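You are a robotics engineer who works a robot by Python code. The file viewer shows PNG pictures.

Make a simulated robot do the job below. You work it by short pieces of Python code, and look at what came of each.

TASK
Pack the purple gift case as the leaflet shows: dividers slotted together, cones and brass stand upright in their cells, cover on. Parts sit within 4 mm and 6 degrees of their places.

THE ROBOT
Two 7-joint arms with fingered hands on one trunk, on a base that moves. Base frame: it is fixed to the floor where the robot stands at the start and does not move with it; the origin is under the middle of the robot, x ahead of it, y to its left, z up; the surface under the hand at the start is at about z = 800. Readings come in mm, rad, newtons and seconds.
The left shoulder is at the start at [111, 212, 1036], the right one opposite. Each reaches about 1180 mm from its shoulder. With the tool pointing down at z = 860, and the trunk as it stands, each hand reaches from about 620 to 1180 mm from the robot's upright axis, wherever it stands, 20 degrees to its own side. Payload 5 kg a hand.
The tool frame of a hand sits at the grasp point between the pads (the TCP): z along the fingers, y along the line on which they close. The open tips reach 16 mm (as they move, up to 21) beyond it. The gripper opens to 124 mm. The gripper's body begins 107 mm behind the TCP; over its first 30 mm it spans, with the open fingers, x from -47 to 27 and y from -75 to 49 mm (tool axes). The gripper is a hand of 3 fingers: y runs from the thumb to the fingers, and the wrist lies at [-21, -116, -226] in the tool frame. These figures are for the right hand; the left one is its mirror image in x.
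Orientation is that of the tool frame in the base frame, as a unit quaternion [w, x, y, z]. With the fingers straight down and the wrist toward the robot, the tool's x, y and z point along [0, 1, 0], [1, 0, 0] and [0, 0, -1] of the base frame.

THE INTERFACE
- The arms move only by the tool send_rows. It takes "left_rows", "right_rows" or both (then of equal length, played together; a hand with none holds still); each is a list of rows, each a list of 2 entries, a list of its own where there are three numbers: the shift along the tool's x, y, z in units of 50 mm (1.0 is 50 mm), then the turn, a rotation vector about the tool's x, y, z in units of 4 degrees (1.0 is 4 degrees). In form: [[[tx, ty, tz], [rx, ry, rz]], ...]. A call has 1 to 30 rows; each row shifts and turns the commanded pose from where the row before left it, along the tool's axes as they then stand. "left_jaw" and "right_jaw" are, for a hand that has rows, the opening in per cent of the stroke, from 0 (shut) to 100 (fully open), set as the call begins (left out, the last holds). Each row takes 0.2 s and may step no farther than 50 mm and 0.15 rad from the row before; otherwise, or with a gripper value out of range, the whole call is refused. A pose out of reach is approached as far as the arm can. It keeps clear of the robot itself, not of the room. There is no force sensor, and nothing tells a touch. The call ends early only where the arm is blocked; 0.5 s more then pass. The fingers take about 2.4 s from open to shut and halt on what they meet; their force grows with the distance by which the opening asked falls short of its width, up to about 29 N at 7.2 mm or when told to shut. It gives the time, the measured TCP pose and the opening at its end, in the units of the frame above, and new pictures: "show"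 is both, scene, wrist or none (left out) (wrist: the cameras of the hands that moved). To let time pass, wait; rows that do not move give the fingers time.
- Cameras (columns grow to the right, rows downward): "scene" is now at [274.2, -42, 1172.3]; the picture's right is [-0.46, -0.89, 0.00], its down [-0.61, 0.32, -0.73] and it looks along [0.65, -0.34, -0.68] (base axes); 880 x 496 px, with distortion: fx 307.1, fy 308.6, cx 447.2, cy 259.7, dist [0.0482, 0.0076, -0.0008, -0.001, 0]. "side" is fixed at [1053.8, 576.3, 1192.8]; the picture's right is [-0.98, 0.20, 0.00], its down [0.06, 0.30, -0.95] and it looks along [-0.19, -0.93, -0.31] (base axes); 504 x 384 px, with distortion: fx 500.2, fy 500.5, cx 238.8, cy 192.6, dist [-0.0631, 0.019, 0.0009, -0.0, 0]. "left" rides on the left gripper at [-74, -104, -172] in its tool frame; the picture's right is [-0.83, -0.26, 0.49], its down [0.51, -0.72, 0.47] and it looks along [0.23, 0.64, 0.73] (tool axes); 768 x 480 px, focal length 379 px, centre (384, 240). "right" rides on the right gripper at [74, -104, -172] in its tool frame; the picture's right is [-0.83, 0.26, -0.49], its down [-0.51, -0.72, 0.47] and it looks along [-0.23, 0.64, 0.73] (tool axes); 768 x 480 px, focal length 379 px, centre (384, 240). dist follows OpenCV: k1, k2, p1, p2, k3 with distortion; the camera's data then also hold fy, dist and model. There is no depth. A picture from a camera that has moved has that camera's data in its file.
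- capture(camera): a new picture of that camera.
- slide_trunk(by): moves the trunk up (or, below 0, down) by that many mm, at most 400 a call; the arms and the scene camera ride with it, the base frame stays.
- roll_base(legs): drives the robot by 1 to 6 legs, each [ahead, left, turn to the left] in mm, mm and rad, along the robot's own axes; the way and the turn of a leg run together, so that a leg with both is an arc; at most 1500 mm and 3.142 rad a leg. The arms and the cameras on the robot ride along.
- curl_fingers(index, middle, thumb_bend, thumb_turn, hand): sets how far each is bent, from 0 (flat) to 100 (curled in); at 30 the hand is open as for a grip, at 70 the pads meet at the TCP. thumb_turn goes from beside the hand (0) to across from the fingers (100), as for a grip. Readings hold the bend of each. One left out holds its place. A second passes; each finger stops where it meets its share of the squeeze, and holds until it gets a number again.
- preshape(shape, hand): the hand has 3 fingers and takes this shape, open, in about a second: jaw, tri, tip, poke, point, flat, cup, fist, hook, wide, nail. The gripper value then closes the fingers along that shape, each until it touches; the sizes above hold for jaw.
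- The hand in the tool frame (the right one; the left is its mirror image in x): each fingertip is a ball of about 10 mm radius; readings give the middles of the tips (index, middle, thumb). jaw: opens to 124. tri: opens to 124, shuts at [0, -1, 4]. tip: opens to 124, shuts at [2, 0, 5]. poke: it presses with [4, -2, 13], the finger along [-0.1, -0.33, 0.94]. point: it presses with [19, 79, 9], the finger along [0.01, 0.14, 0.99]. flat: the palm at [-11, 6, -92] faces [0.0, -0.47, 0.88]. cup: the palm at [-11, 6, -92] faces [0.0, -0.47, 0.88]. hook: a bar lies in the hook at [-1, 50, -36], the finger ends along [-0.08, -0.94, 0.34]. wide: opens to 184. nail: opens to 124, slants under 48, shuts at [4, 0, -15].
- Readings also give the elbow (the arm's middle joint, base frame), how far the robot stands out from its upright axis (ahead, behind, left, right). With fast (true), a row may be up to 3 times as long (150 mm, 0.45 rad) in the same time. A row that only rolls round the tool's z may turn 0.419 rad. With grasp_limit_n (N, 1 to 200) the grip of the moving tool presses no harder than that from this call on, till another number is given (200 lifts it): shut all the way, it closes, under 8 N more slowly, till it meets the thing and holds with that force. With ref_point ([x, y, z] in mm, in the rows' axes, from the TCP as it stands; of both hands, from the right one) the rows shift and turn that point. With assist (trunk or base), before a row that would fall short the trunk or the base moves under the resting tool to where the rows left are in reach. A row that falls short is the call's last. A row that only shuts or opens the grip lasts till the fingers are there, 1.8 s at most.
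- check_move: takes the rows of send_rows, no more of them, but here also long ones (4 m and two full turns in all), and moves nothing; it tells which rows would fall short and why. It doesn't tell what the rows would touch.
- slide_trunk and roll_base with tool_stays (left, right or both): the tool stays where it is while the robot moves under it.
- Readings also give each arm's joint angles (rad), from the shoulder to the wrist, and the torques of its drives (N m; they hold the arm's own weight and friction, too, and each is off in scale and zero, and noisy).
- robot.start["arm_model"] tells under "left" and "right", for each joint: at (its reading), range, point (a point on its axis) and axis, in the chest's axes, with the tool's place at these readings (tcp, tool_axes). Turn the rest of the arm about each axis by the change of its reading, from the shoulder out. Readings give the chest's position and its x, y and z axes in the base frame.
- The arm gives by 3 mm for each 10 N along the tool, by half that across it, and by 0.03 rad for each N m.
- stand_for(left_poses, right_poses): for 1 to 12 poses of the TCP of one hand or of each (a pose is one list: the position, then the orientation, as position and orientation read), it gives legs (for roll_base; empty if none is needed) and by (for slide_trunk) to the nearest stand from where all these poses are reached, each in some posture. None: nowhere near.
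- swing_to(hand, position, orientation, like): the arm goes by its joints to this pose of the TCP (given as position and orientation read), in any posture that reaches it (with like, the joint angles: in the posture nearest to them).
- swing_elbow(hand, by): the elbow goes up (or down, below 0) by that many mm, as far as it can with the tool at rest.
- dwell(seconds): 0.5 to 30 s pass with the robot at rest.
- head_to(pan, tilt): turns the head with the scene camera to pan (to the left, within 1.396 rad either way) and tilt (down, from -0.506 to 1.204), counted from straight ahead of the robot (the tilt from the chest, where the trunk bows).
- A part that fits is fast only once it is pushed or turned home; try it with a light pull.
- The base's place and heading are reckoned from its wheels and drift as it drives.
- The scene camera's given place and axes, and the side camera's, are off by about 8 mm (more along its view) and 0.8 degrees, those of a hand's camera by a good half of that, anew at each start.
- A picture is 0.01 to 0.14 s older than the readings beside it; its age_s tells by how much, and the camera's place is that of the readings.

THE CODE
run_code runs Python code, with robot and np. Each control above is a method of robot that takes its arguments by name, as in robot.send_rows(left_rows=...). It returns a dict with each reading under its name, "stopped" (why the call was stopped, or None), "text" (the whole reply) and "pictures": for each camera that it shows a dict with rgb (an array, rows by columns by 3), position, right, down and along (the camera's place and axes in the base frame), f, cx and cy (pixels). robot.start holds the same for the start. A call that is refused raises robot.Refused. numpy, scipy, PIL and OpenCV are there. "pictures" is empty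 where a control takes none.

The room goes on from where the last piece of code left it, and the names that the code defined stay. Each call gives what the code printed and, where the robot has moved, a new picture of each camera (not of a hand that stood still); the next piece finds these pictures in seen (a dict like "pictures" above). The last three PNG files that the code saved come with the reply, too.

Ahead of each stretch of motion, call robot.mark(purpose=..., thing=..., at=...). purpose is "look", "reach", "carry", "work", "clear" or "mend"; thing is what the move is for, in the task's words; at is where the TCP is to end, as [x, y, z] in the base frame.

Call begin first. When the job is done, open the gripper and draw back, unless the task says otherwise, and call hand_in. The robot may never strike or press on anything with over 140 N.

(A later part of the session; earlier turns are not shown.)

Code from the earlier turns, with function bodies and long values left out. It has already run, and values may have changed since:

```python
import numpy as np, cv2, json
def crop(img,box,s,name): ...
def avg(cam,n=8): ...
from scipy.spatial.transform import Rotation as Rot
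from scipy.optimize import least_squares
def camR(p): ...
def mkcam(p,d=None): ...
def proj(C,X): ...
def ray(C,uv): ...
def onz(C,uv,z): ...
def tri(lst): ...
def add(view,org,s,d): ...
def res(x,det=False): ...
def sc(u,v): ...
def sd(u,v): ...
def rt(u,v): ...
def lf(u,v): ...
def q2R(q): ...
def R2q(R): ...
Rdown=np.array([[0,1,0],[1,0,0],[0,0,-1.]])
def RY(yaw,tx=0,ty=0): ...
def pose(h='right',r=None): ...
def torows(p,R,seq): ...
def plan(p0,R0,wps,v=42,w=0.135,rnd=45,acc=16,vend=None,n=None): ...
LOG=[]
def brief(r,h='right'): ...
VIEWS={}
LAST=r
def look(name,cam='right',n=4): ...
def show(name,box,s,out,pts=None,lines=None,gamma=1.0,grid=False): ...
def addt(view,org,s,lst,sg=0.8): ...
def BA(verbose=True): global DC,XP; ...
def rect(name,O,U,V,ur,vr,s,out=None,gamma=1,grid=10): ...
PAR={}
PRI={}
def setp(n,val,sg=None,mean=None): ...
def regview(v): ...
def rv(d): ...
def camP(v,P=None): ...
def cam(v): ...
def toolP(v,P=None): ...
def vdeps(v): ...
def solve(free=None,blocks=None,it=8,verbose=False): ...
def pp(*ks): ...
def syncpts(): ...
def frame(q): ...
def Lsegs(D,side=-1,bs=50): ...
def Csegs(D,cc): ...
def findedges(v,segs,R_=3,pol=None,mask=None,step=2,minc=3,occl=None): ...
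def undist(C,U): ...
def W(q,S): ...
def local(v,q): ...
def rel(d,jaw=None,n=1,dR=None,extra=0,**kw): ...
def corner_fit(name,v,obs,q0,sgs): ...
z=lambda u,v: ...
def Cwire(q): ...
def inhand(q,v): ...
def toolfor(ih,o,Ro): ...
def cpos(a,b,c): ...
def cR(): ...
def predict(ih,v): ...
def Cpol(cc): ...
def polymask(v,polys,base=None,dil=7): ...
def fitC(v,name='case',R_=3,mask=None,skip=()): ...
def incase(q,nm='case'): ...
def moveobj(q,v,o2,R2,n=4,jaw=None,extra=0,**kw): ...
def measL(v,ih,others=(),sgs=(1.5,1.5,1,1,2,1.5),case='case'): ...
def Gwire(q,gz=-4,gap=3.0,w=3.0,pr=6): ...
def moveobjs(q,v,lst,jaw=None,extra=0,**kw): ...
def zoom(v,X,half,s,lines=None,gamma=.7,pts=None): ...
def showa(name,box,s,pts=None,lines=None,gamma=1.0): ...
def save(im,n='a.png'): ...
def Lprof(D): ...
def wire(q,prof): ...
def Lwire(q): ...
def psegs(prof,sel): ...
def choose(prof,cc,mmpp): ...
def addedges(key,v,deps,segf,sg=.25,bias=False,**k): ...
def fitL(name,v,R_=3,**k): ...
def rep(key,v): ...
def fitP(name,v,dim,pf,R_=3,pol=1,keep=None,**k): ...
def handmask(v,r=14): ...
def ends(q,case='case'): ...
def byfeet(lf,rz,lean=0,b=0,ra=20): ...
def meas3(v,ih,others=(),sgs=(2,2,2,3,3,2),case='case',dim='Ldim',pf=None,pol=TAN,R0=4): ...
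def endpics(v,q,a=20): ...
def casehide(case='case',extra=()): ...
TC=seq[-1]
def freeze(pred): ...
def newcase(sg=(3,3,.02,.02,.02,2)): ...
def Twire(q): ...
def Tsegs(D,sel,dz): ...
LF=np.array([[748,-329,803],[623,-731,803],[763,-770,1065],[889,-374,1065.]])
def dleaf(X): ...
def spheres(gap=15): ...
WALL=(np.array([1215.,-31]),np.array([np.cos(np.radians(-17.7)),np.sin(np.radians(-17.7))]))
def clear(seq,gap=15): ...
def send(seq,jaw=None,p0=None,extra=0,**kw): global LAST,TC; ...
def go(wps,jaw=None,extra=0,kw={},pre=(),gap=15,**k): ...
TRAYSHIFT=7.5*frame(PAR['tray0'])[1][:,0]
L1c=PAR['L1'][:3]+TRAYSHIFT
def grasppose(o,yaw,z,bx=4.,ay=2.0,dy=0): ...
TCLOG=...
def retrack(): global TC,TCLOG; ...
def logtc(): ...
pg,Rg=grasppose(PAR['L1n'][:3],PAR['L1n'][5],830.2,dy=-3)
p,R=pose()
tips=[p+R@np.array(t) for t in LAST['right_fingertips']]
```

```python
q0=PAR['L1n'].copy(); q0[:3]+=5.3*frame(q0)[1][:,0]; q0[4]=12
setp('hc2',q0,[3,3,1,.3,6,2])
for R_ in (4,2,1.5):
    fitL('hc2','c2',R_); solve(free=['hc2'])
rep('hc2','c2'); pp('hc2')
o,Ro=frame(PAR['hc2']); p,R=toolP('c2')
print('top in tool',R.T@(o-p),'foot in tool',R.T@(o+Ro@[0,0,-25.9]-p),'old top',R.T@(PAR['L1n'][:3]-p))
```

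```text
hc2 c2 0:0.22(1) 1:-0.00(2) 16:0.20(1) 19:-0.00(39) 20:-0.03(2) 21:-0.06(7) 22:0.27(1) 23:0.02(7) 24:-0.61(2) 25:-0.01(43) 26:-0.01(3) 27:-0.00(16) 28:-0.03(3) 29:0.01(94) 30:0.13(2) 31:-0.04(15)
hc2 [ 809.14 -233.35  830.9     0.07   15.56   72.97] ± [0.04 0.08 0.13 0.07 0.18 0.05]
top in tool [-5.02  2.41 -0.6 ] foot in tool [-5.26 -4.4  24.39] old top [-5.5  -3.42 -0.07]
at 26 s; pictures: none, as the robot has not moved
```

```python
p,R=TC
robot.mark(purpose='mend',thing='long divider',at=list(p-3*R[:,1]))
r=send([(p-1.5*R[:,1],R),(p-3*R[:,1],R),(p-3*R[:,1],R)])
robot.mark(purpose='reach',thing='long divider',at=list(p-3*R[:,1]))
r=send([TC],jaw=0,extra=1,grasp_limit_n=15)
look('c3')
q0=PAR['L1n'].copy(); setp('hc3',q0,[3,3,1,1,6,3])
save(showa('c3',(200,210,550,440),4,lines=Lwire(q0)))
```

```text
t 26.3 stop None p [ 803.3 -238.5  830.4] rpy [-0.13  0.09 69.96] gap 10.3 tips [[7.9, 14.0, 5.4], [-15.7, 13.9, 5.6], [-0.7, -15.9, 3.7]] elbow [408.5, -581.1, 1113.7]
   reading-cmd [ 0.2  -0.61  0.2 ] [-0.1  -0.07 -0.12]
t 27.5 stop None p [ 804.2 -238.3  830.7] rpy [-0.15  0.21 69.85] gap 0.0 tips [[7.7, 8.0, 3.7], [-16.0, 7.0, 3.9], [-0.8, -9.8, 2.7]] elbow [405.5, -579.3, 1113.2]
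   reading-cmd [ 1.1  -0.41  0.5 ] [-0.21 -0.05 -0.23]
at 28 s; pictures: scene, right, side, a.png
```

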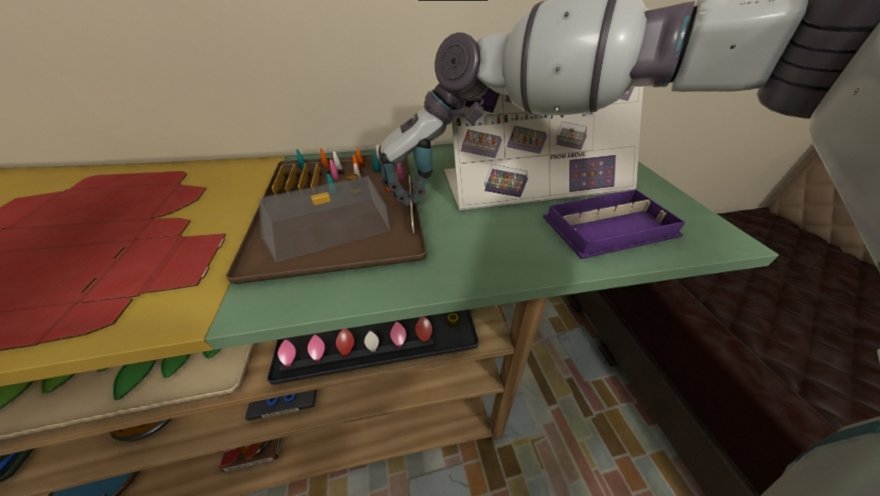

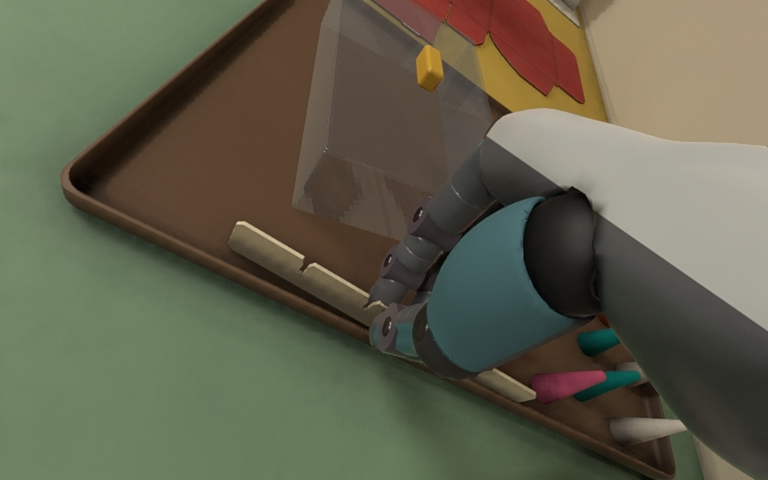

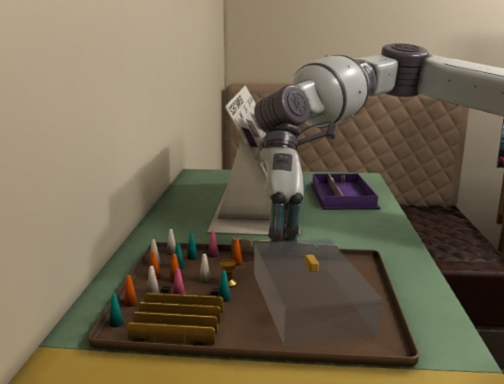

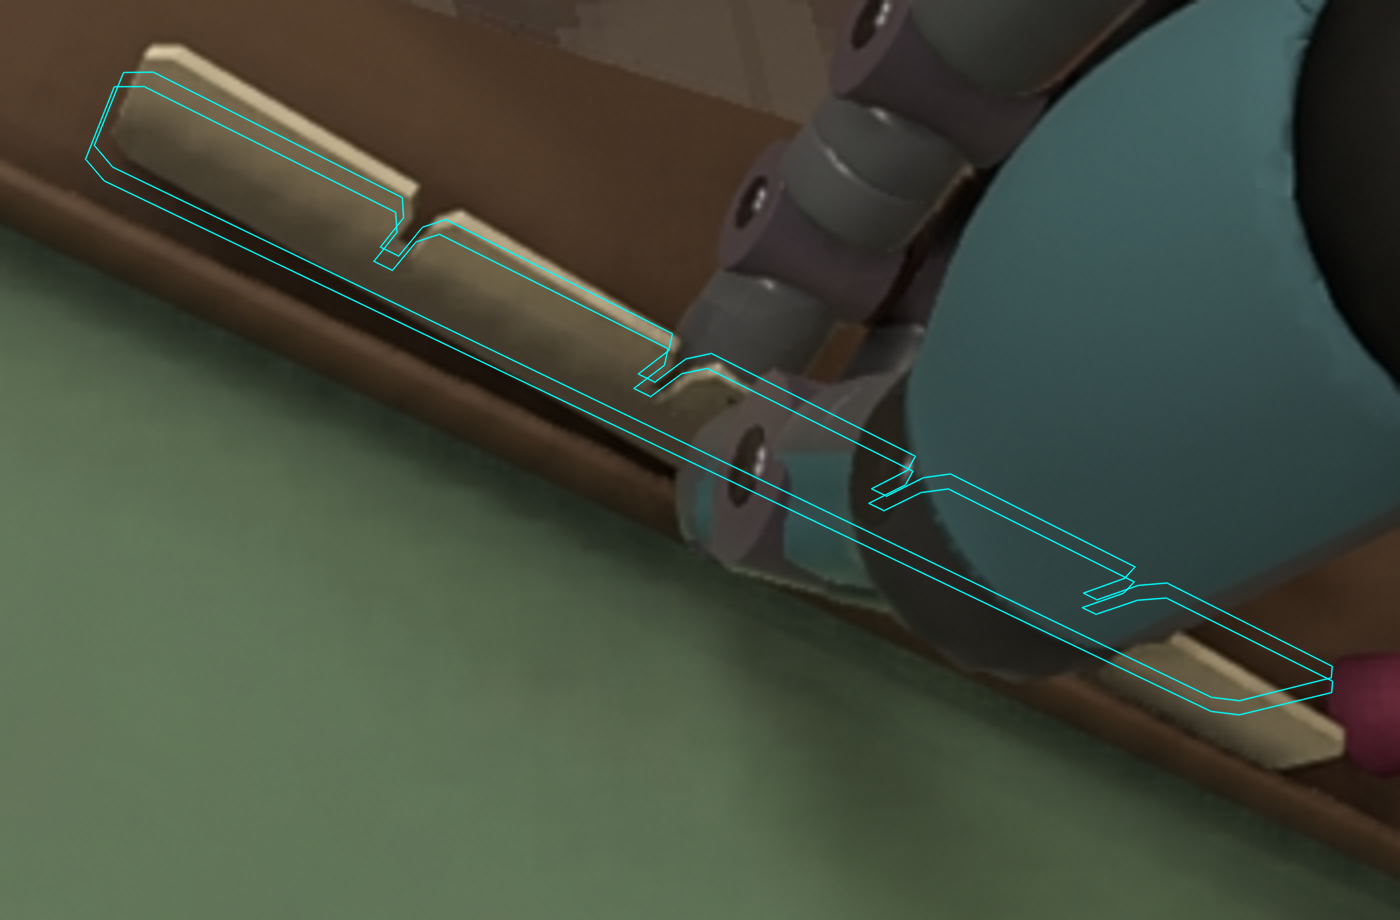

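```python
z=lambda u,v:(200+u/4,210+v/4)
obs=[((1.2,96.6,0),z(180,44)),((-1.2,99.7,-3),z(143,58)),((1.2,63,0),z(418,187)),((1.2,57,0),z(462,210)),((1.2,23,0),z(680,343)),((1.2,17,0),z(718,364)),((1.2,-99.7,-3),z(1344,738)),((-1.2,-96.6,-25.9),z(1272,768)),((-1.2,96.6,-25.9),z(125,162))]
q,e=corner_fit('h','c3',obs,PAR['L1n'],[5,5,3,3,15,10]); print(q,e)
setp('hc3',q,[3,3,2,2,6,3])
for R_ in (3,2,1.5):
    fitL('hc3','c3',R_); solve(free=['hc3'])
rep('hc3','c3'); pp('hc3')
IH=inhand(PAR['hc3'],'c3'); print(IH)
pt,Rt=toolfor(IH,cpos(-20,0,26+9),cR()); print(pt,Rot.from_matrix(Rt@Rdown.T).as_euler('xyz',degrees=True))
p,R=TC
robot.mark(purpose='carry',thing='long divider',at=list(pt))
r=go([(p+[0,0,70],R),((660,-330,905),RY(35)),(pt+[0,0,25],Rt),(pt,Rt)],acc=10,vend=7,rnd=40); logtc()
q=meas3('d1',IH,others=[Lwire(np.r_[cpos(20,0,0),0,0,PAR['case'][5]])]); ends(q); endpics('d1',q,-20)
```

```text
[ 807.4  -241.67  833.12   -1.92    0.45   68.6 ] [-0.54  1.39 -0.72  1.13 -0.05 -0.28 -0.76 -0.18  0.81 -1.58  0.83 -1.43  5.93  0.04 -7.57  0.86  1.55  0.04]
hc3 c3 0:0.38(1) 1:-0.02(14) 16:-0.24(1) 19:0.00(40) 20:-0.06(2) 21:-0.03(5) 22:0.13(1) 23:0.09(5) 24:-1.07(2) 25:0.04(43) 26:-0.00(2) 27:-0.01(12) 28:-0.13(2) 29:0.07(89) 30:-1.35(2) 31:0.01(13)
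hc3 [ 807.64 -241.61  831.57    0.02    1.33   68.91] ± [0.04 0.09 0.14 0.08 0.15 0.05]
(array([-4.37, -1.94, -0.85]), array([[-0.02,  1.  , -0.  ],
       [ 1.  ,  0.02,  0.02],
       [ 0.02, -0.  , -1.  ]]))
[ 535.74 -560.32  866.95] [ -0.14  -1.04 -10.19]
rows 19 clearance leaflet, wall (29, 251)
t 31.8 stop None p [ 534.6 -561.4  868.4] rpy [ -0.49  -0.94 -10.14] gap 0.0 tips [[8.3, 6.6, 4.6], [-15.1, 8.9, 3.2], [0.0, -9.0, 2.6]] elbow [16.6, -670.7, 926.9]
   reading-cmd [-1.14 -1.08  1.45] [-0.32  0.16  0.05]
case d1 0:0.51(2) 2:0.26(4) 6:0.27(24) 8:0.20(10) 9:0.06(10)
hd1 d1 19:-0.01(39) 20:0.03(2) 21:-0.22(5) 22:0.05(1) 23:0.00(5) 24:-0.45(2) 25:0.01(44) 26:0.09(3) 27:-0.01(12) 29:0.01(87) 30:-1.80(1)
hd1 d1s 25:-0.00(8) 27:0.00(4) 29:0.03(23)
hd1 d1d 27:0.04(3) 29:0.06(5)
v:d1 [ 0.58  0.21 -0.32 -0.21 -0.1   0.48] ± [0.17 0.42 0.3  0.14 0.13 0.11]
v:d1d [ 0.33 -0.09 -0.21  0.   -0.    0.  ] ± [0.6  0.9  0.61 0.   0.   0.  ]
inhand [-5.27 -0.36 -2.3 ] sd [0.32 0.42 0.53 0.3  0.21 0.2 ]
in case [-18.75  -1.81  37.65   0.03   2.26   4.09] left foot [-26.61  93.92  12.  ] right foot [-12.93 -97.59  11.62]
at 32 s; pictures: scene, right, side, a.png
```

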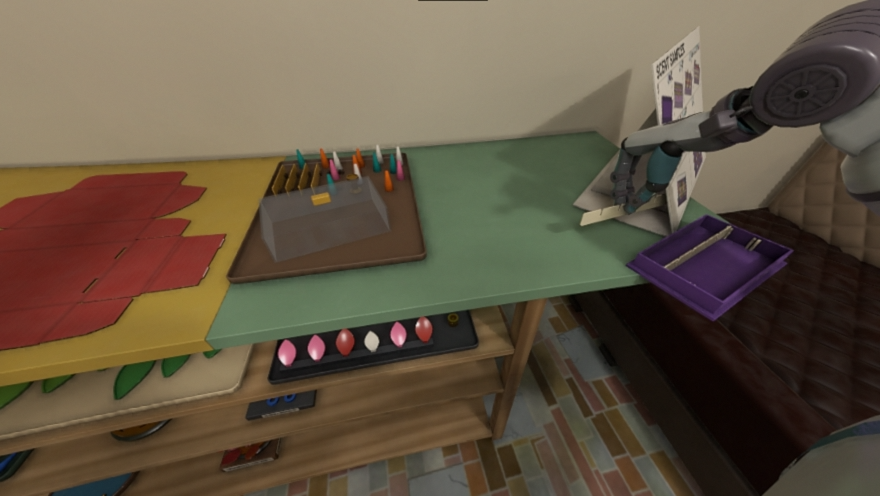

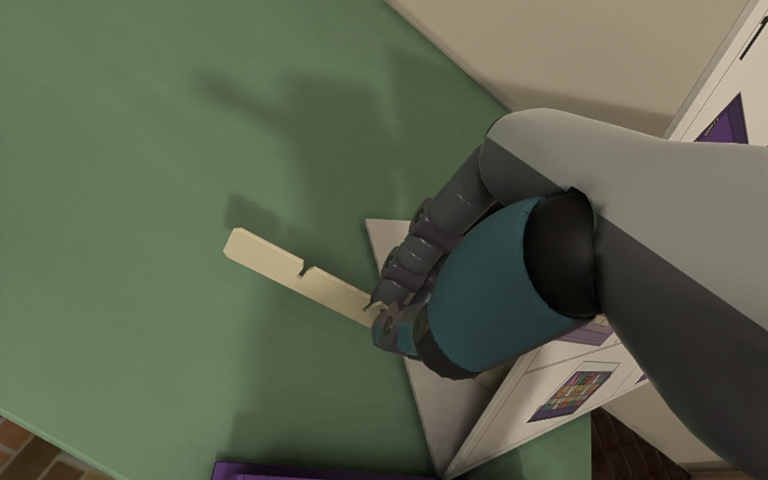

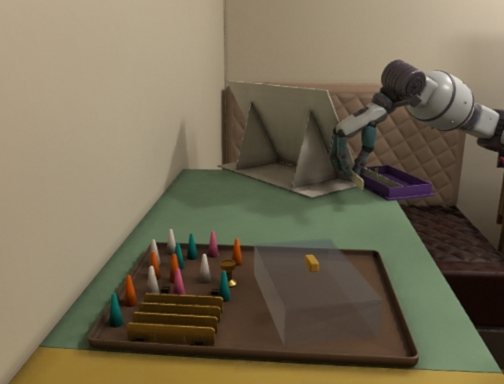

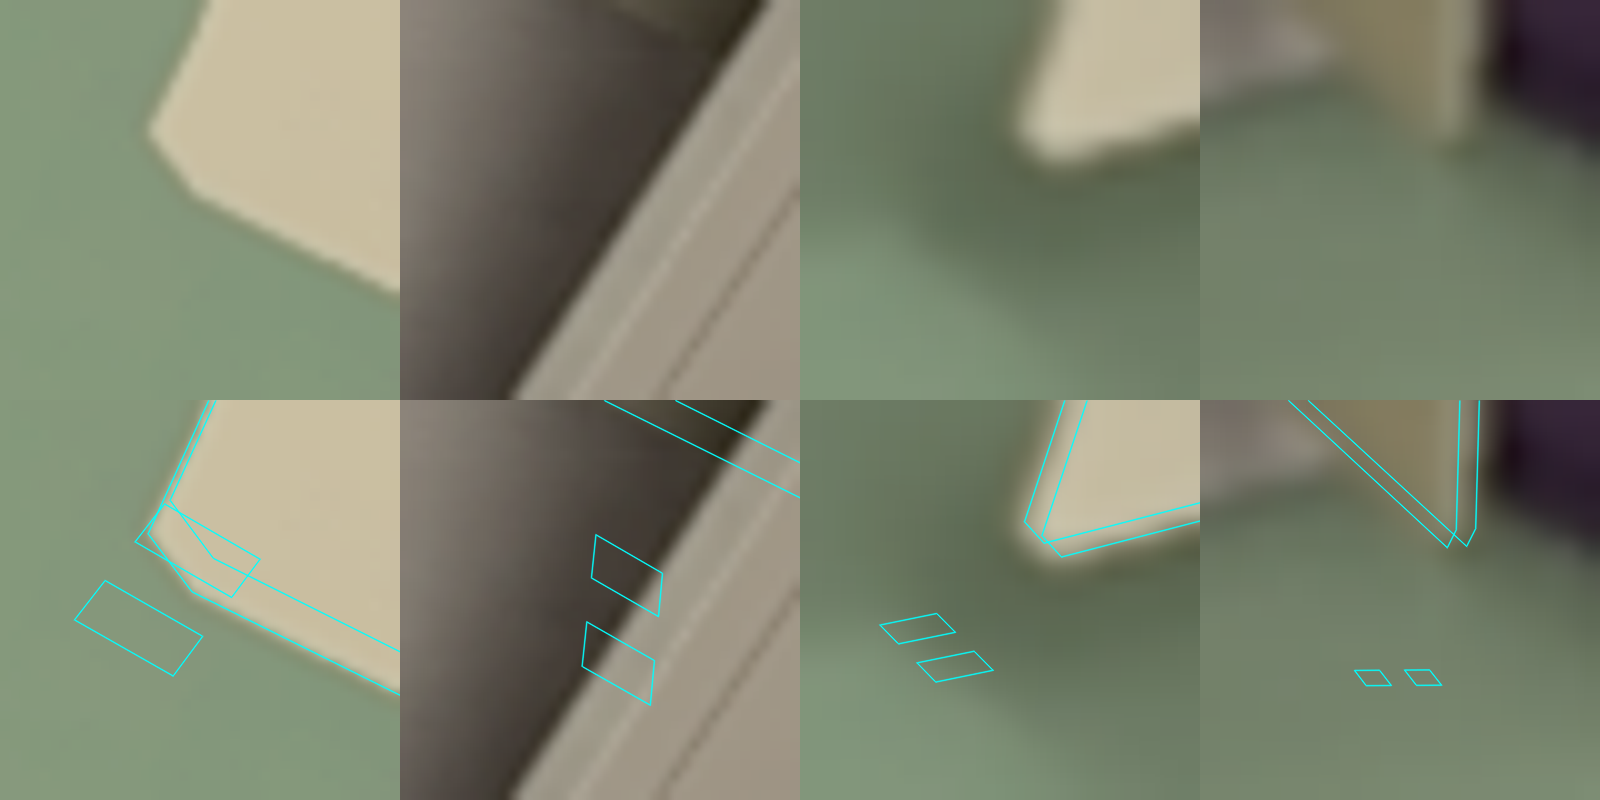

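```python
freeze(lambda k:k[1][:2]=='d1')
for v in ['d1','d1s','d1d']: PAR['v:'+v][:]=0
save(showa('d1s',(560,10,820,330),4,gamma=.75),'a.png')
save(showa('d1d',(200,60,460,220),5.5,gamma=.75),'b.png')
save(showa('d1',(180,180,768,480),2.5,gamma=.75),'c.png')
print(LAST['text'])
```

```text
time: 31.8
left_position: [718.5, 390.9, 1091.8]
left_orientation: [-0.003, 0.644, 0.765, -0.001]
left_finger_gap: 123.7
left_shape: jaw
left_bend: [30.0, 30.0, 30.0, 97.0]
left_fingertips: [[-9.4, 71.3, 3.7], [15.2, 70.9, 5.2], [0.0, -72.2, 1.6]]
left_joint angles: [2.281, 1.147, -0.969, 1.899, 1.279, -1.752, 0.791]
left_joint torques: [28.0, -3.7, 15.7, -2.55, -1.48, 0.62, 0.29]
left_elbow: [331.3, 638.5, 1066.3]
right_position: [534.6, -561.4, 868.4]
right_orientation: [0.009, 0.767, 0.642, 0.002]
right_finger_gap: 0.0
right_shape: jaw
right_bend: [71.0, 70.0, 71.0, 100.0]
right_fingertips: [[8.3, 6.6, 4.6], [-15.1, 8.9, 3.2], [0.0, -9.0, 2.6]]
right_joint angles: [-0.145, 1.201, 1.141, 2.246, 1.216, -1.37, 0.501]
right_joint torques: [5.11, 23.15, 15.75, 3.93, -0.61, 1.51, -0.1]
right_elbow: [16.6, -670.7, 926.9]
right joints allow a turn about the tool's z of: [1.222, -3.491]
trunk travel left (down, up): [-225.0, 338.0]
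robot x, y, heading: [-1.5, 1.7, -0.004]
stands out: [813.0, 302.0, 727.0, 750.0]
chest position: [94.5, -0.2, 1049.3]
chest axes: [[0.7814, 0.0, -0.624], [0.0001, 1.0, 0.0001], [0.624, -0.0001, 0.7814]]
head pan, tilt: [-0.48, 0.752]
at 32 s; pictures: a.png, b.png, c.png
```

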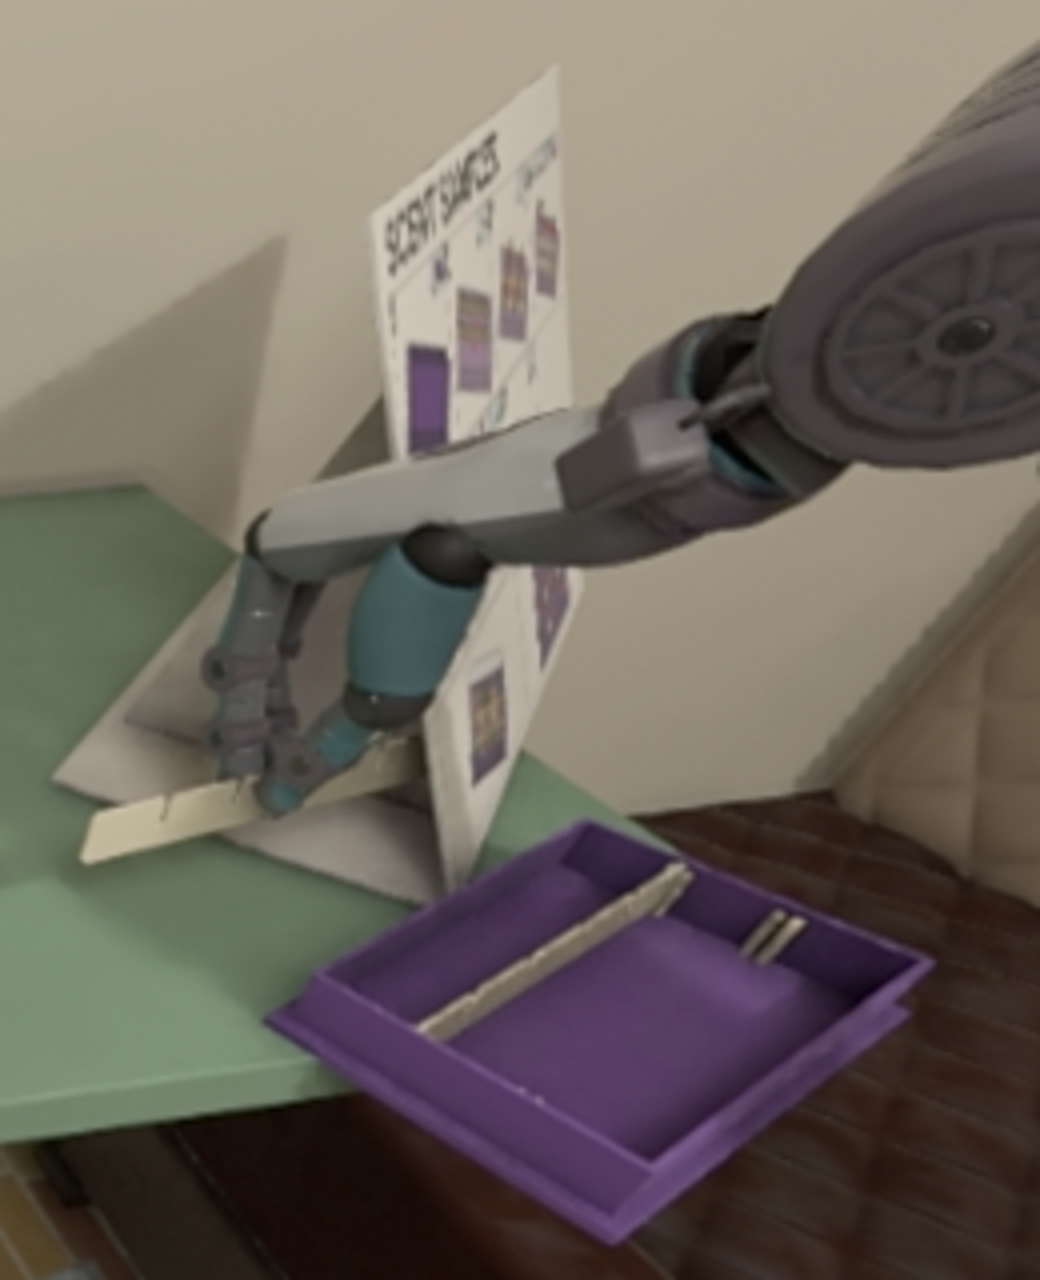

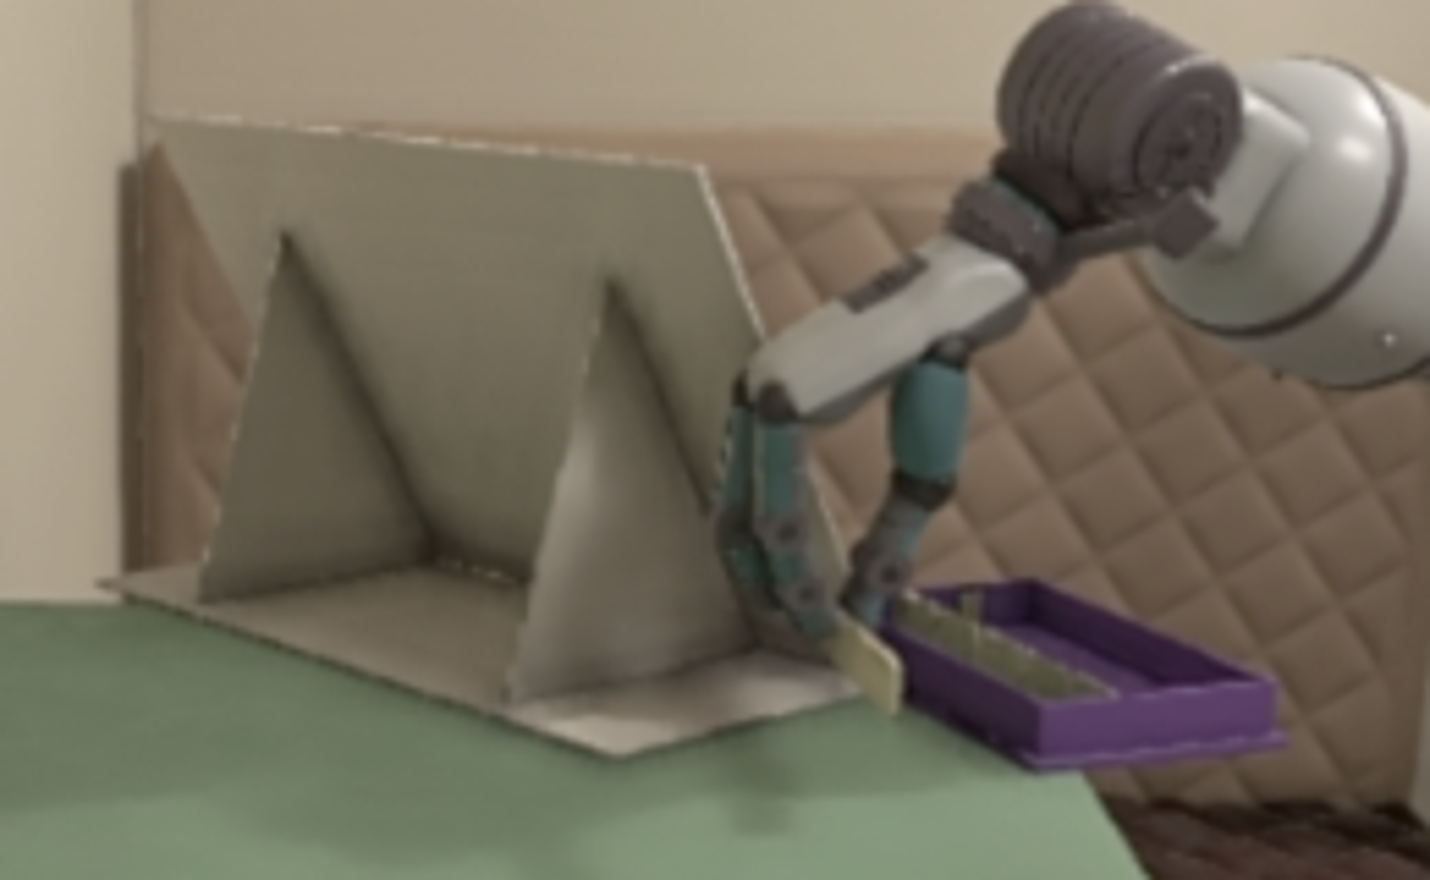

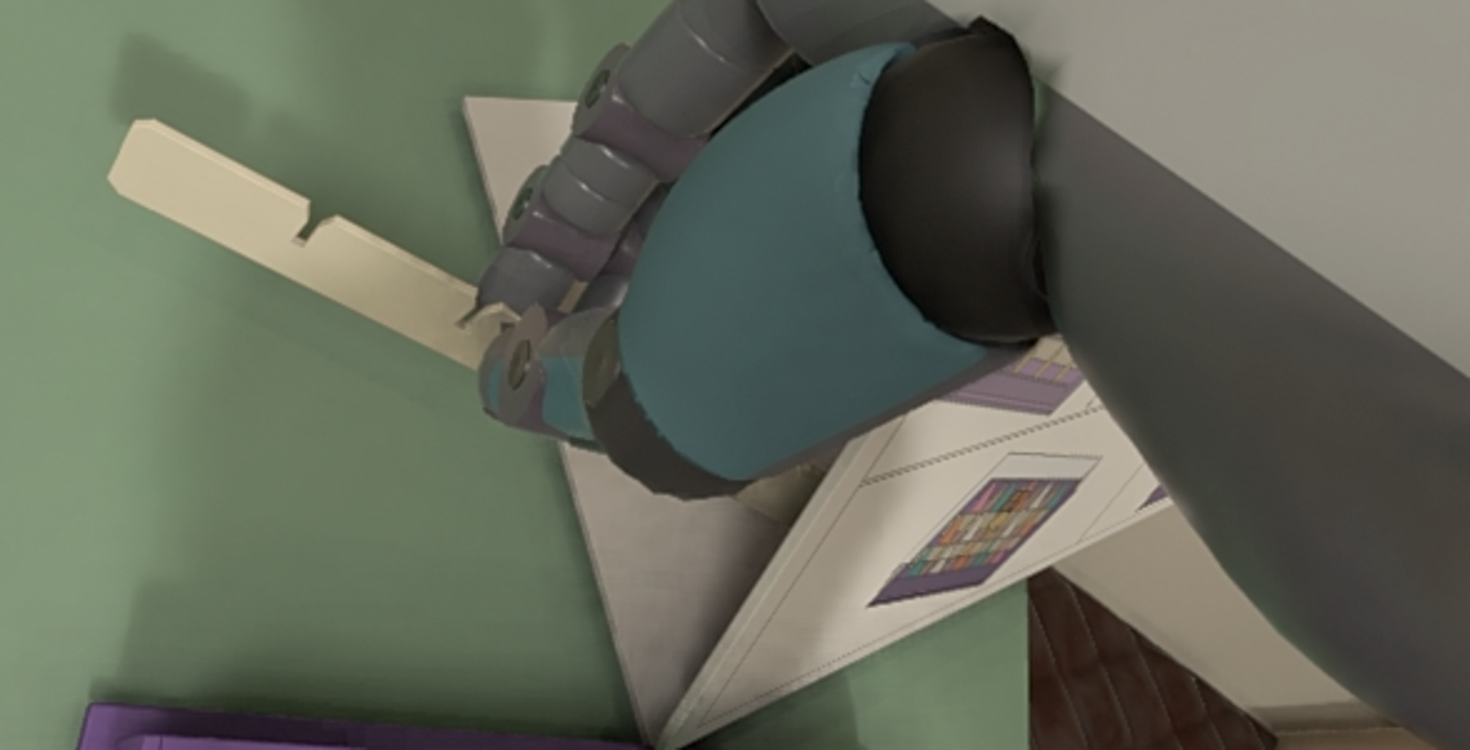

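```python
S=lambda u,v:np.array([560+u/4,10+v/4]); Dd=lambda u,v:np.array([200+u/5.5,60+v/5.5]); Hh=lambda u,v:np.array([180+u/2.5,180+v/2.5])
Cs,Cd,Ch=cam('d1s'),cam('d1d'),cam('d1')
Wd,L,t,H,FW,FL,ft,pi=PAR['Cdim']
obs=[(Cs,(Wd/2,L/2,0),S(312,975)),(Cs,(Wd/2,-L/2,0),S(585,818)),(Cs,(-Wd/2,-L/2,0),S(936,962)),(Cs,(-Wd/2,L/2,0),S(655,1172)),(Cs,(FW/2,FL/2,-H),S(264,1018)),(Cs,(-FW/2,FL/2,-H-ft),S(613,1245)),(Cs,(-FW/2,-FL/2,-H),S(910,1012)),
(Cd,(Wd/2,L/2,0),Dd(1042,710)),(Cd,(-Wd/2,L/2,0),Dd(1276,683)),(Cd,(-Wd/2,-L/2,0),Dd(1030,577)),(Cd,(-FW/2,FL/2,-H),Dd(1290,738)),(Cd,(FW/2,FL/2,-H-ft),Dd(1030,772)),(Ch,(FW/2,FL/2,-H),Hh(88,703))]
def f(q):
    o,R=frame(q); return np.concatenate([proj(C,o+R@np.array(X))-u for C,X,u in obs])
s=least_squares(f,[400,-620,833,0,0,10]); print(s.x,s.fun)
print('corners',[frame(s.x)[0]+frame(s.x)[1]@np.array([a*FW/2,b*FL/2,-H-ft]) for a,b in [(1,1),(1,-1),(-1,-1),(-1,1)]])
print('table corner',onz(cam('0scene'),(778,254),803.2),'front edge',[onz(cam('0scene'),u,803.2) for u in [(600,281),(400,311.5),(206,340)]],'right edge',onz(Cs,S(145,487),803.2),onz(Cs,S(620,815),803.2),onz(Ch,Hh(1029,600),803.2),onz(Ch,Hh(1029,740),803.2), 'front',onz(Ch,(0,408),803.2),onz(Ch,(130,476),803.2))
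print('leaflet TL',tri([(Cs,S(372,215)),(Cd,Dd(703,165))]),'TR',tri([(Cs,S(557,65)),(Cd,Dd(147,120))]))
print('foot back-left',tri([(Cs,S(52,778)),(Cd,Dd(620,757)),(Ch,Hh(464,98))]),'foot front-left',tri([(Cs,S(450,908)),(Ch,Hh(655,750))]),'back right',onz(Cd,Dd(95,583),805),'front right',onz(Cs,S(583,580),805))
```

```text
[ 399.63 -616.91  832.13   -0.18    0.56    4.92] [ 0.08  0.51 -0.21 -0.1  -0.13 -0.14  0.71  1.    0.39  0.39  1.47  0.18  0.26  0.01  0.25 -0.15  0.17  0.07  0.77  0.51  0.02  0.3   0.75  0.72
  0.15 -1.41]
corners [array([ 458.65, -502.85,  801.77]), array([ 477.29, -719.4 ,  802.44]), array([ 340.05, -731.2 ,  803.78]), array([ 321.42, -514.65,  803.11])]
table corner [ 360.14 -746.82  803.2 ] front edge [array([ 452.64, -432.5 ,  803.2 ]), array([ 549.73, -112.96,  803.2 ]), array([631.45, 140.12, 803.2 ])] right edge [ 917.24 -920.52  803.2 ] [ 481.38 -785.18  803.2 ] [ 537.04 -808.78  803.2 ] [ 491.71 -793.51  803.2 ] front [ 463.92 -411.74  803.2 ] [ 447.31 -469.58  803.2 ]
leaflet TL [ 602.13 -576.08 1070.11] TR [ 781.55 -960.63 1063.89]
foot back-left [ 639.73 -556.1   808.28] foot front-left [ 469.41 -639.11  806.72] back right [ 819.26 -938.97  805.  ] front right [  652.56 -1028.36   805.  ]
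at 32 s; pictures: none, as the robot has not moved
```

```python
newcase(); setp('case',np.r_[s.x[:2],832.78,0,0,s.x[5]],[9,9,1.5,1,1,4])
PRI['v:d1d']=(np.zeros(6),np.array([.01]*3+[.001]*3))
def segadd(key,v,deps,segf,pol,R_=3,**k): addedges(key,v,deps,segf,R_=R_,pol=pol,**k)
setp('tedge',[400,-617,803.2,0,0,-17.7],[20,.01,.01,.01,.01,1])
setp('tth',[25.],[8])
for R_ in (5,3,2):
    fitC('d1',R_=R_,mask=polymask('d1',[[(440,-625,803),(500,-625,803),(440,-700,803),(500,-700,803)]]),skip=(1,2,3,5,6,7,8,9,10,11))
    fitC('d1s',R_=2,skip=(2,3,9,1)); fitC('d1d',R_=2,skip=(2,3,8,9,1,0))
    solve(free=['case','v:d1','v:d1s'])
for v in ['d1','d1s','d1d']: rep('case',v)
pp('case','v:d1','v:d1s')
E=[W(PAR['tedge'],np.array([[(0,-130,0),(0,400,0),(-1,0,0)]],float))[0][:2]]
E.append(E[0]-[0,0,25])
save(showa('d1',(0,380,480,480),3,lines=E+Cwire(PAR['case']),gamma=.7),'a.png')
save(np.vstack([showa('d1s',(540,200,810,330),5,lines=l,gamma=.7) for l in (None,E+Cwire(PAR['case']))]),'b.png')
save(np.vstack([showa('d1d',(290,150,460,230),8,lines=l,gamma=.7) for l in (None,E+Cwire(PAR['case']))]),'c.png')
```

```text
case d1 0:-0.11(2) 4:0.01(73)
case d1s 0:0.11(39) 5:-0.03(49) 6:0.67(43) 7:-0.06(45) 8:0.34(42) 10:0.03(45)
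case d1d 4:0.24(13) 5:0.41(22) 6:0.11(23) 7:0.31(10)
case [ 398.23 -614.01  835.09   -0.95    0.2     4.55] ± [0.48 0.89 0.27 0.09 0.13 0.11]
v:d1 [ 0.14  0.01 -0.05 -0.01  0.12 -0.17] ± [0.5  0.6  0.6  0.2  0.16 0.12]
v:d1s [-0.54  1.22 -1.17 -0.23  0.19  0.06] ± [0.85 0.8  0.84 0.07 0.13 0.1 ]
at 32 s; pictures: a.png, b.png, c.png
```

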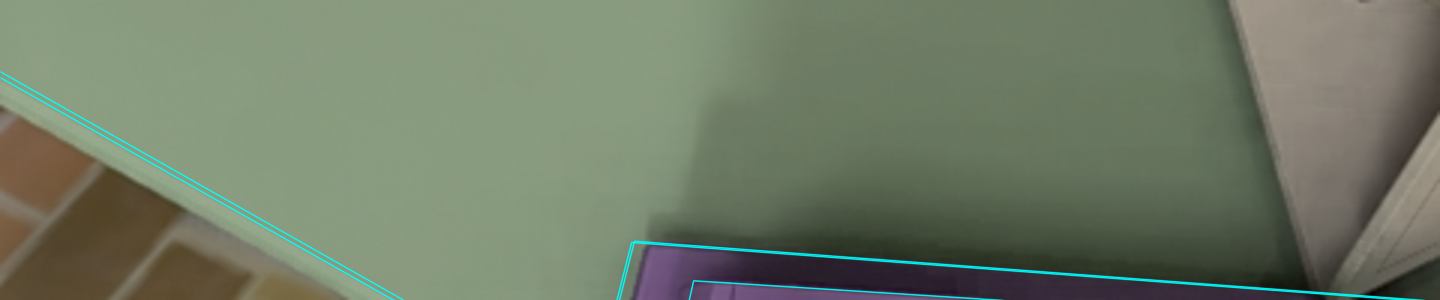

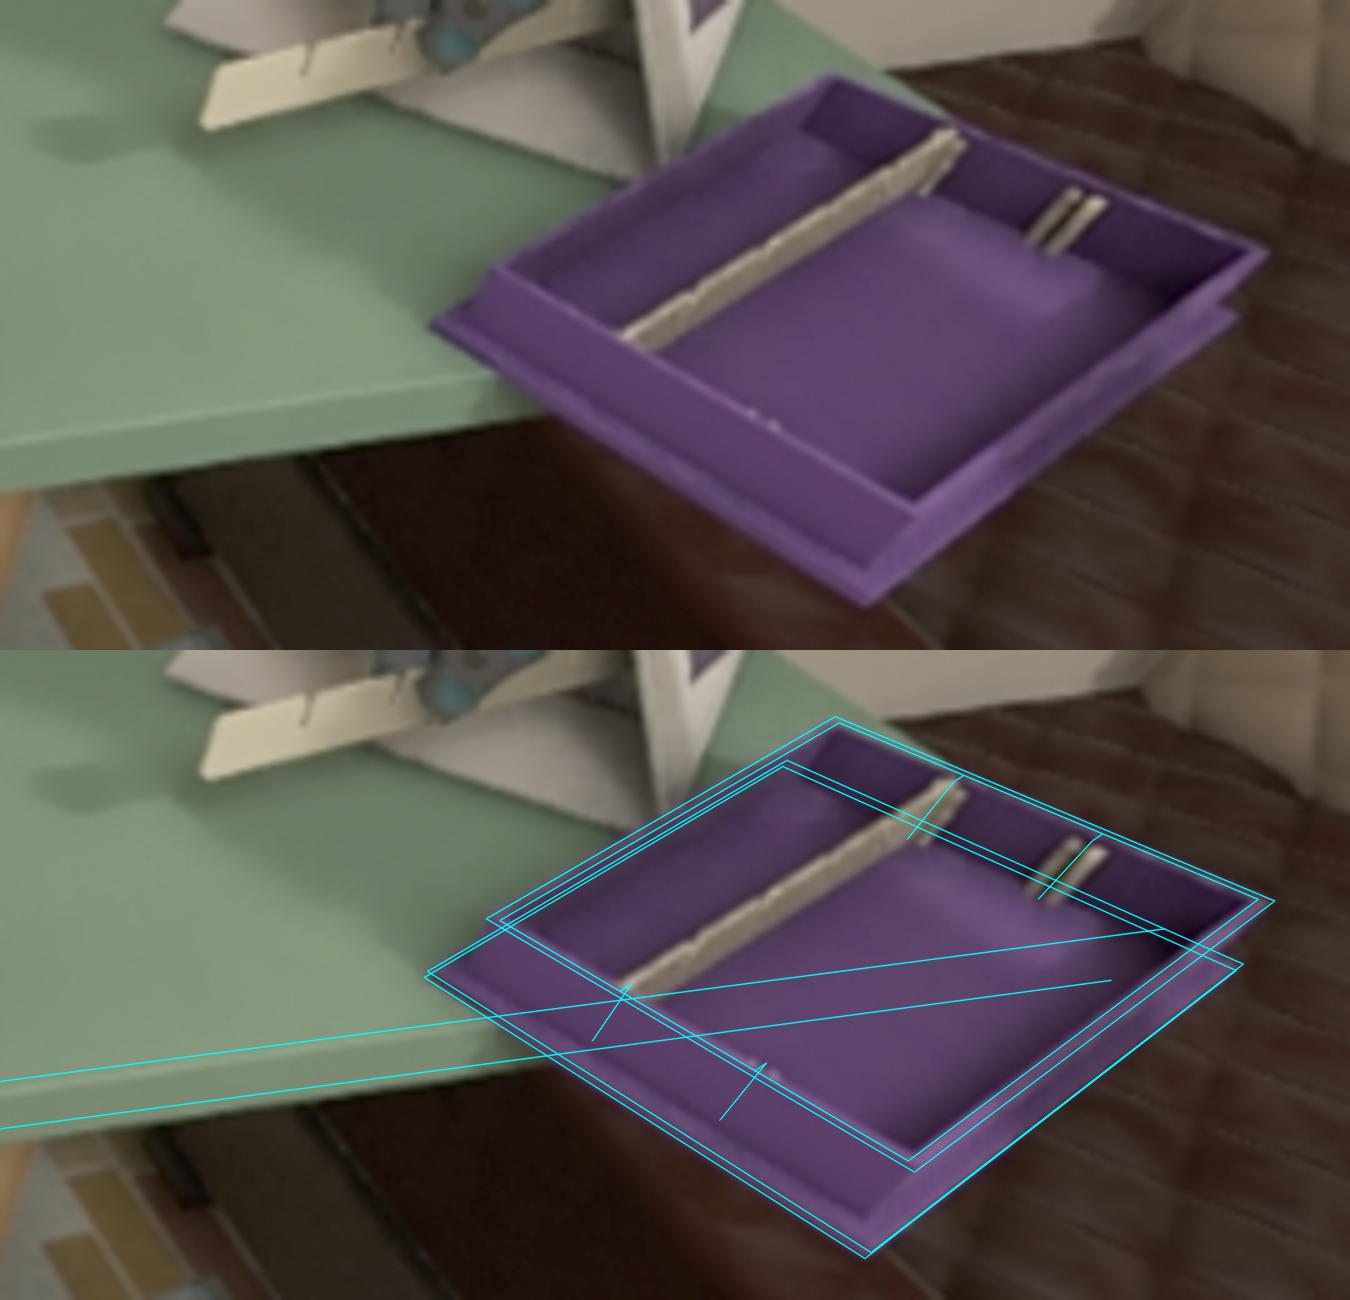

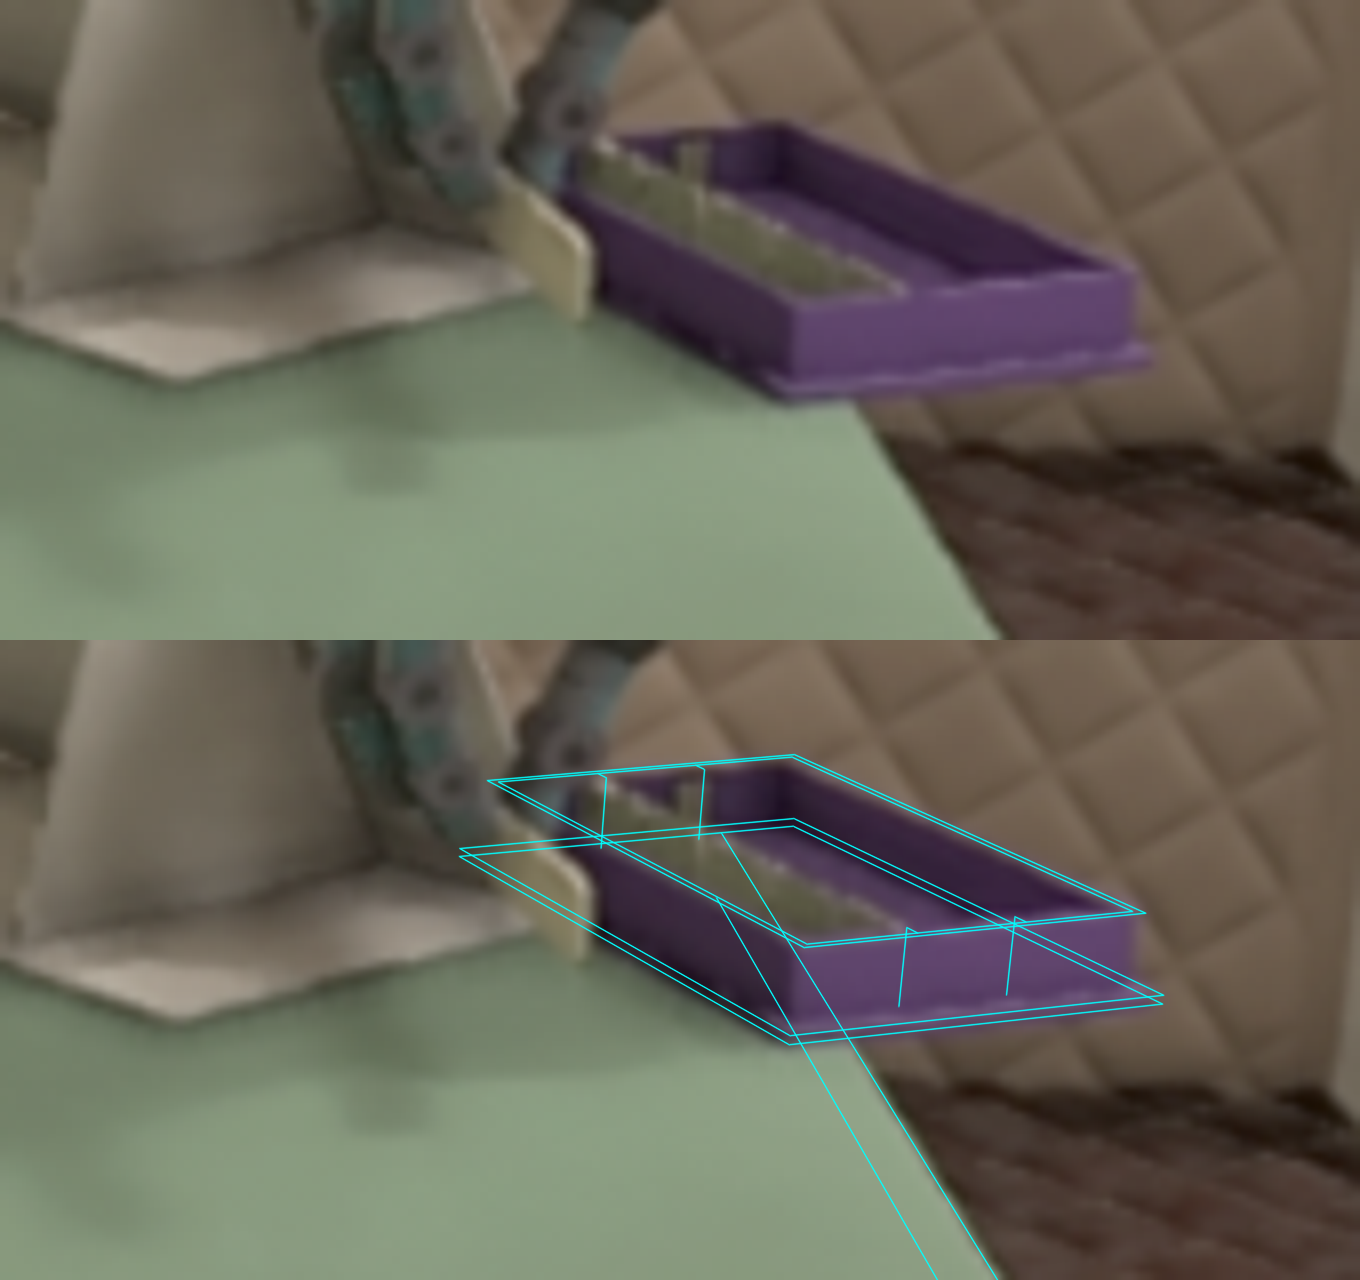

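```python
from scipy.spatial import cKDTree
freeze(lambda k:k[1][:2]=='d1')
for v in ['d1','d1s','d1d']: PAR['v:'+v][:]=0
setp('case',[399.6,-616.9,832.78,0,0,4.9],[3,3,.02,.02,.02,2])
# leaflet: origin at the front-left foot corner, a = back, b = left
def Lpts(D):
    Wd,dep,ta,tz=D; return dict(BL=(0,0,3),BR=(0,-Wd,3),TL=(ta,0,tz),TR=(ta,-Wd,tz),KL=(dep,0,3),KR=(dep,-Wd,3))
C0s,C0d,C0r=cam('0scene'),cam('0side'),cam('0right'); Cs,Cd,Ch=cam('d1s'),cam('d1d'),cam('d1')
o0=[(C0s,'TL',(447,49.6)),(C0d,'TL',(226,107)),(C0s,'TR',(648.2,36.4)),(C0d,'TR',(246,86)),(C0s,'BL',(459.8,209.4)),(C0r,'BL',(205,190)),(C0s,'BR',(637,189)),(C0r,'BR',(457,432)),(C0d,'KL',(208,232)),(C0d,'BL',(299,234.5)),(C0s,'KL',(444.7,169))]
o1=[(Cs,'TL',S(372,215)),(Cd,'TL',Dd(703,165)),(Cs,'TR',S(557,65)),(Cd,'TR',Dd(147,120)),(Cs,'KL',S(52,778)),(Cd,'KL',Dd(620,757)),(Ch,'KL',Hh(464,98)),(Ch,'BL',Hh(655,752)),(Cd,'KR',Dd(95,583)),(Cs,'BR',S(583,580))]
def f(x):
    P_=Lpts(x[:4]); r=[]
    for q,ob in ((np.r_[x[4:6],803.2,0,0,x[6]],o0),(x[7:13],o1)):
        o,R=frame(q); r+=[proj(C,o+R@np.array(P_[k],float))-np.array(u) for C,k,u in ob]
    return np.concatenate(r)
s=least_squares(f,[420,189,147,262,748,-329,-17.4,469,-639,804,0,0,26],loss='soft_l1'); print(s.x,np.abs(s.fun).max())
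LD=s.x[:4]; LEAF0=np.r_[s.x[4:6],803.2,0,0,s.x[6]]; LEAF=s.x[7:13].copy()
o,R=frame(LEAF)
for u in [(510,703),(200,600)]: print('prop foot',R.T@(onz(Cd,Dd(*u),807)-o))
def quad(A,B,C,st=4):
    A,B,C=[np.array(a,float) for a in (A,B,C)]; u=np.linspace(0,1,max(2,int(np.linalg.norm(B-A)/st)+1)); v=np.linspace(0,1,max(2,int(np.linalg.norm(C-A)/st)+1))
    U,V=np.meshgrid(u,v); return A+U.reshape(-1,1)*(B-A)+V.reshape(-1,1)*(C-A),U.ravel(),V.ravel()
def leafcloud(q):
    P_=Lpts(LD); X=[quad(P_['BL'],P_['BR'],P_['TL'])[0],quad(P_['BL'],P_['BR'],P_['KL'])[0]]
    for b in (-70,-LD[0]+70):
        Y,U,V=quad((0,b,3),(LD[1]-8,b,3),(LD[2]*.78,b,LD[3]*.78)); X.append(Y[U+V<=1])
    o,R=frame(q); return o+np.vstack(X)@R.T
def casecloud(q):
    Wd,L,t,H,FW,FL,ft,pi=PAR['Cdim']; X=[quad((-FW/2,-FL/2,-H),(FW/2,-FL/2,-H),(-FW/2,FL/2,-H),3)[0]]
    for sg in (1,-1):
        X+=[quad((sg*Wd/2,-L/2,0),(sg*Wd/2,L/2,0),(sg*Wd/2,-L/2,-H),3)[0],quad((-Wd/2,sg*L/2,0),(Wd/2,sg*L/2,0),(-Wd/2,sg*L/2,-H),3)[0]]
    o,R=frame(q); return o+np.vstack(X)@R.T
OBST={'leaflet':cKDTree(leafcloud(LEAF)),'case':cKDTree(casecloud(PAR['case']))}
def heldspheres(ih,L=200,H=26):
    X=quad((0,-L/2,0),(0,L/2,0),(0,-L/2,-H),4)[0]; return np.c_[ih[0]+X@ih[1].T,np.full(len(X),1.2)]
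HELD=None
def dense(seq,p0,n=4):
    out=[]; prev=p0
    for p,R in seq:
        d=Rot.from_matrix(R@prev[1].T).as_rotvec()
        out+=[(prev[0]+(p-prev[0])*a,Rot.from_rotvec(d*a).as_matrix()@prev[1]) for a in np.arange(1,n+1)/n]; prev=(p,R)
    return out
def clearance(seq,p0,gap=15,hand='right',held=None):
    S_=spheres(gap)
    if hand=='left': S_=S_*[-1,1,1,1]
    if held is not None: S_=np.vstack([S_,held])
    out={k:[] for k in list(OBST)+['wall']}
    for p,R in dense(seq,p0):
        X=p+S_[:,:3]@R.T
        for k,T in OBST.items(): out[k].append((T.query(X)[0]-S_[:,3]).min())
        out['wall'].append((-(X[:,:2]-WALL[0])@WALL[1]-12-S_[:,3]).min())
    return {k:np.round(np.array(v).reshape(-1,4).min(1)).astype(int) for k,v in out.items()}
IHd=inhand(PAR['hd1'],'d1'); HELD=heldspheres(IHd)
save(showa('d1d',(200,60,460,220),5.5,gamma=.75,pts=leafcloud(LEAF)[::37]),'b.png')
print(clearance([TC],TC,0,held=HELD))
```

```text
[ 419.67  190.11  148.13  262.31  746.46 -329.48  -17.35  467.67 -637.88  806.47    0.51   -0.05   25.19] 1.5415273839993802
prop foot [170.68 -92.46   1.2 ]
prop foot [ 170.36 -347.02    3.45]
{'leaflet': array([3]), 'case': array([54]), 'wall': array([419])}
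at 32 s; pictures: b.png
```

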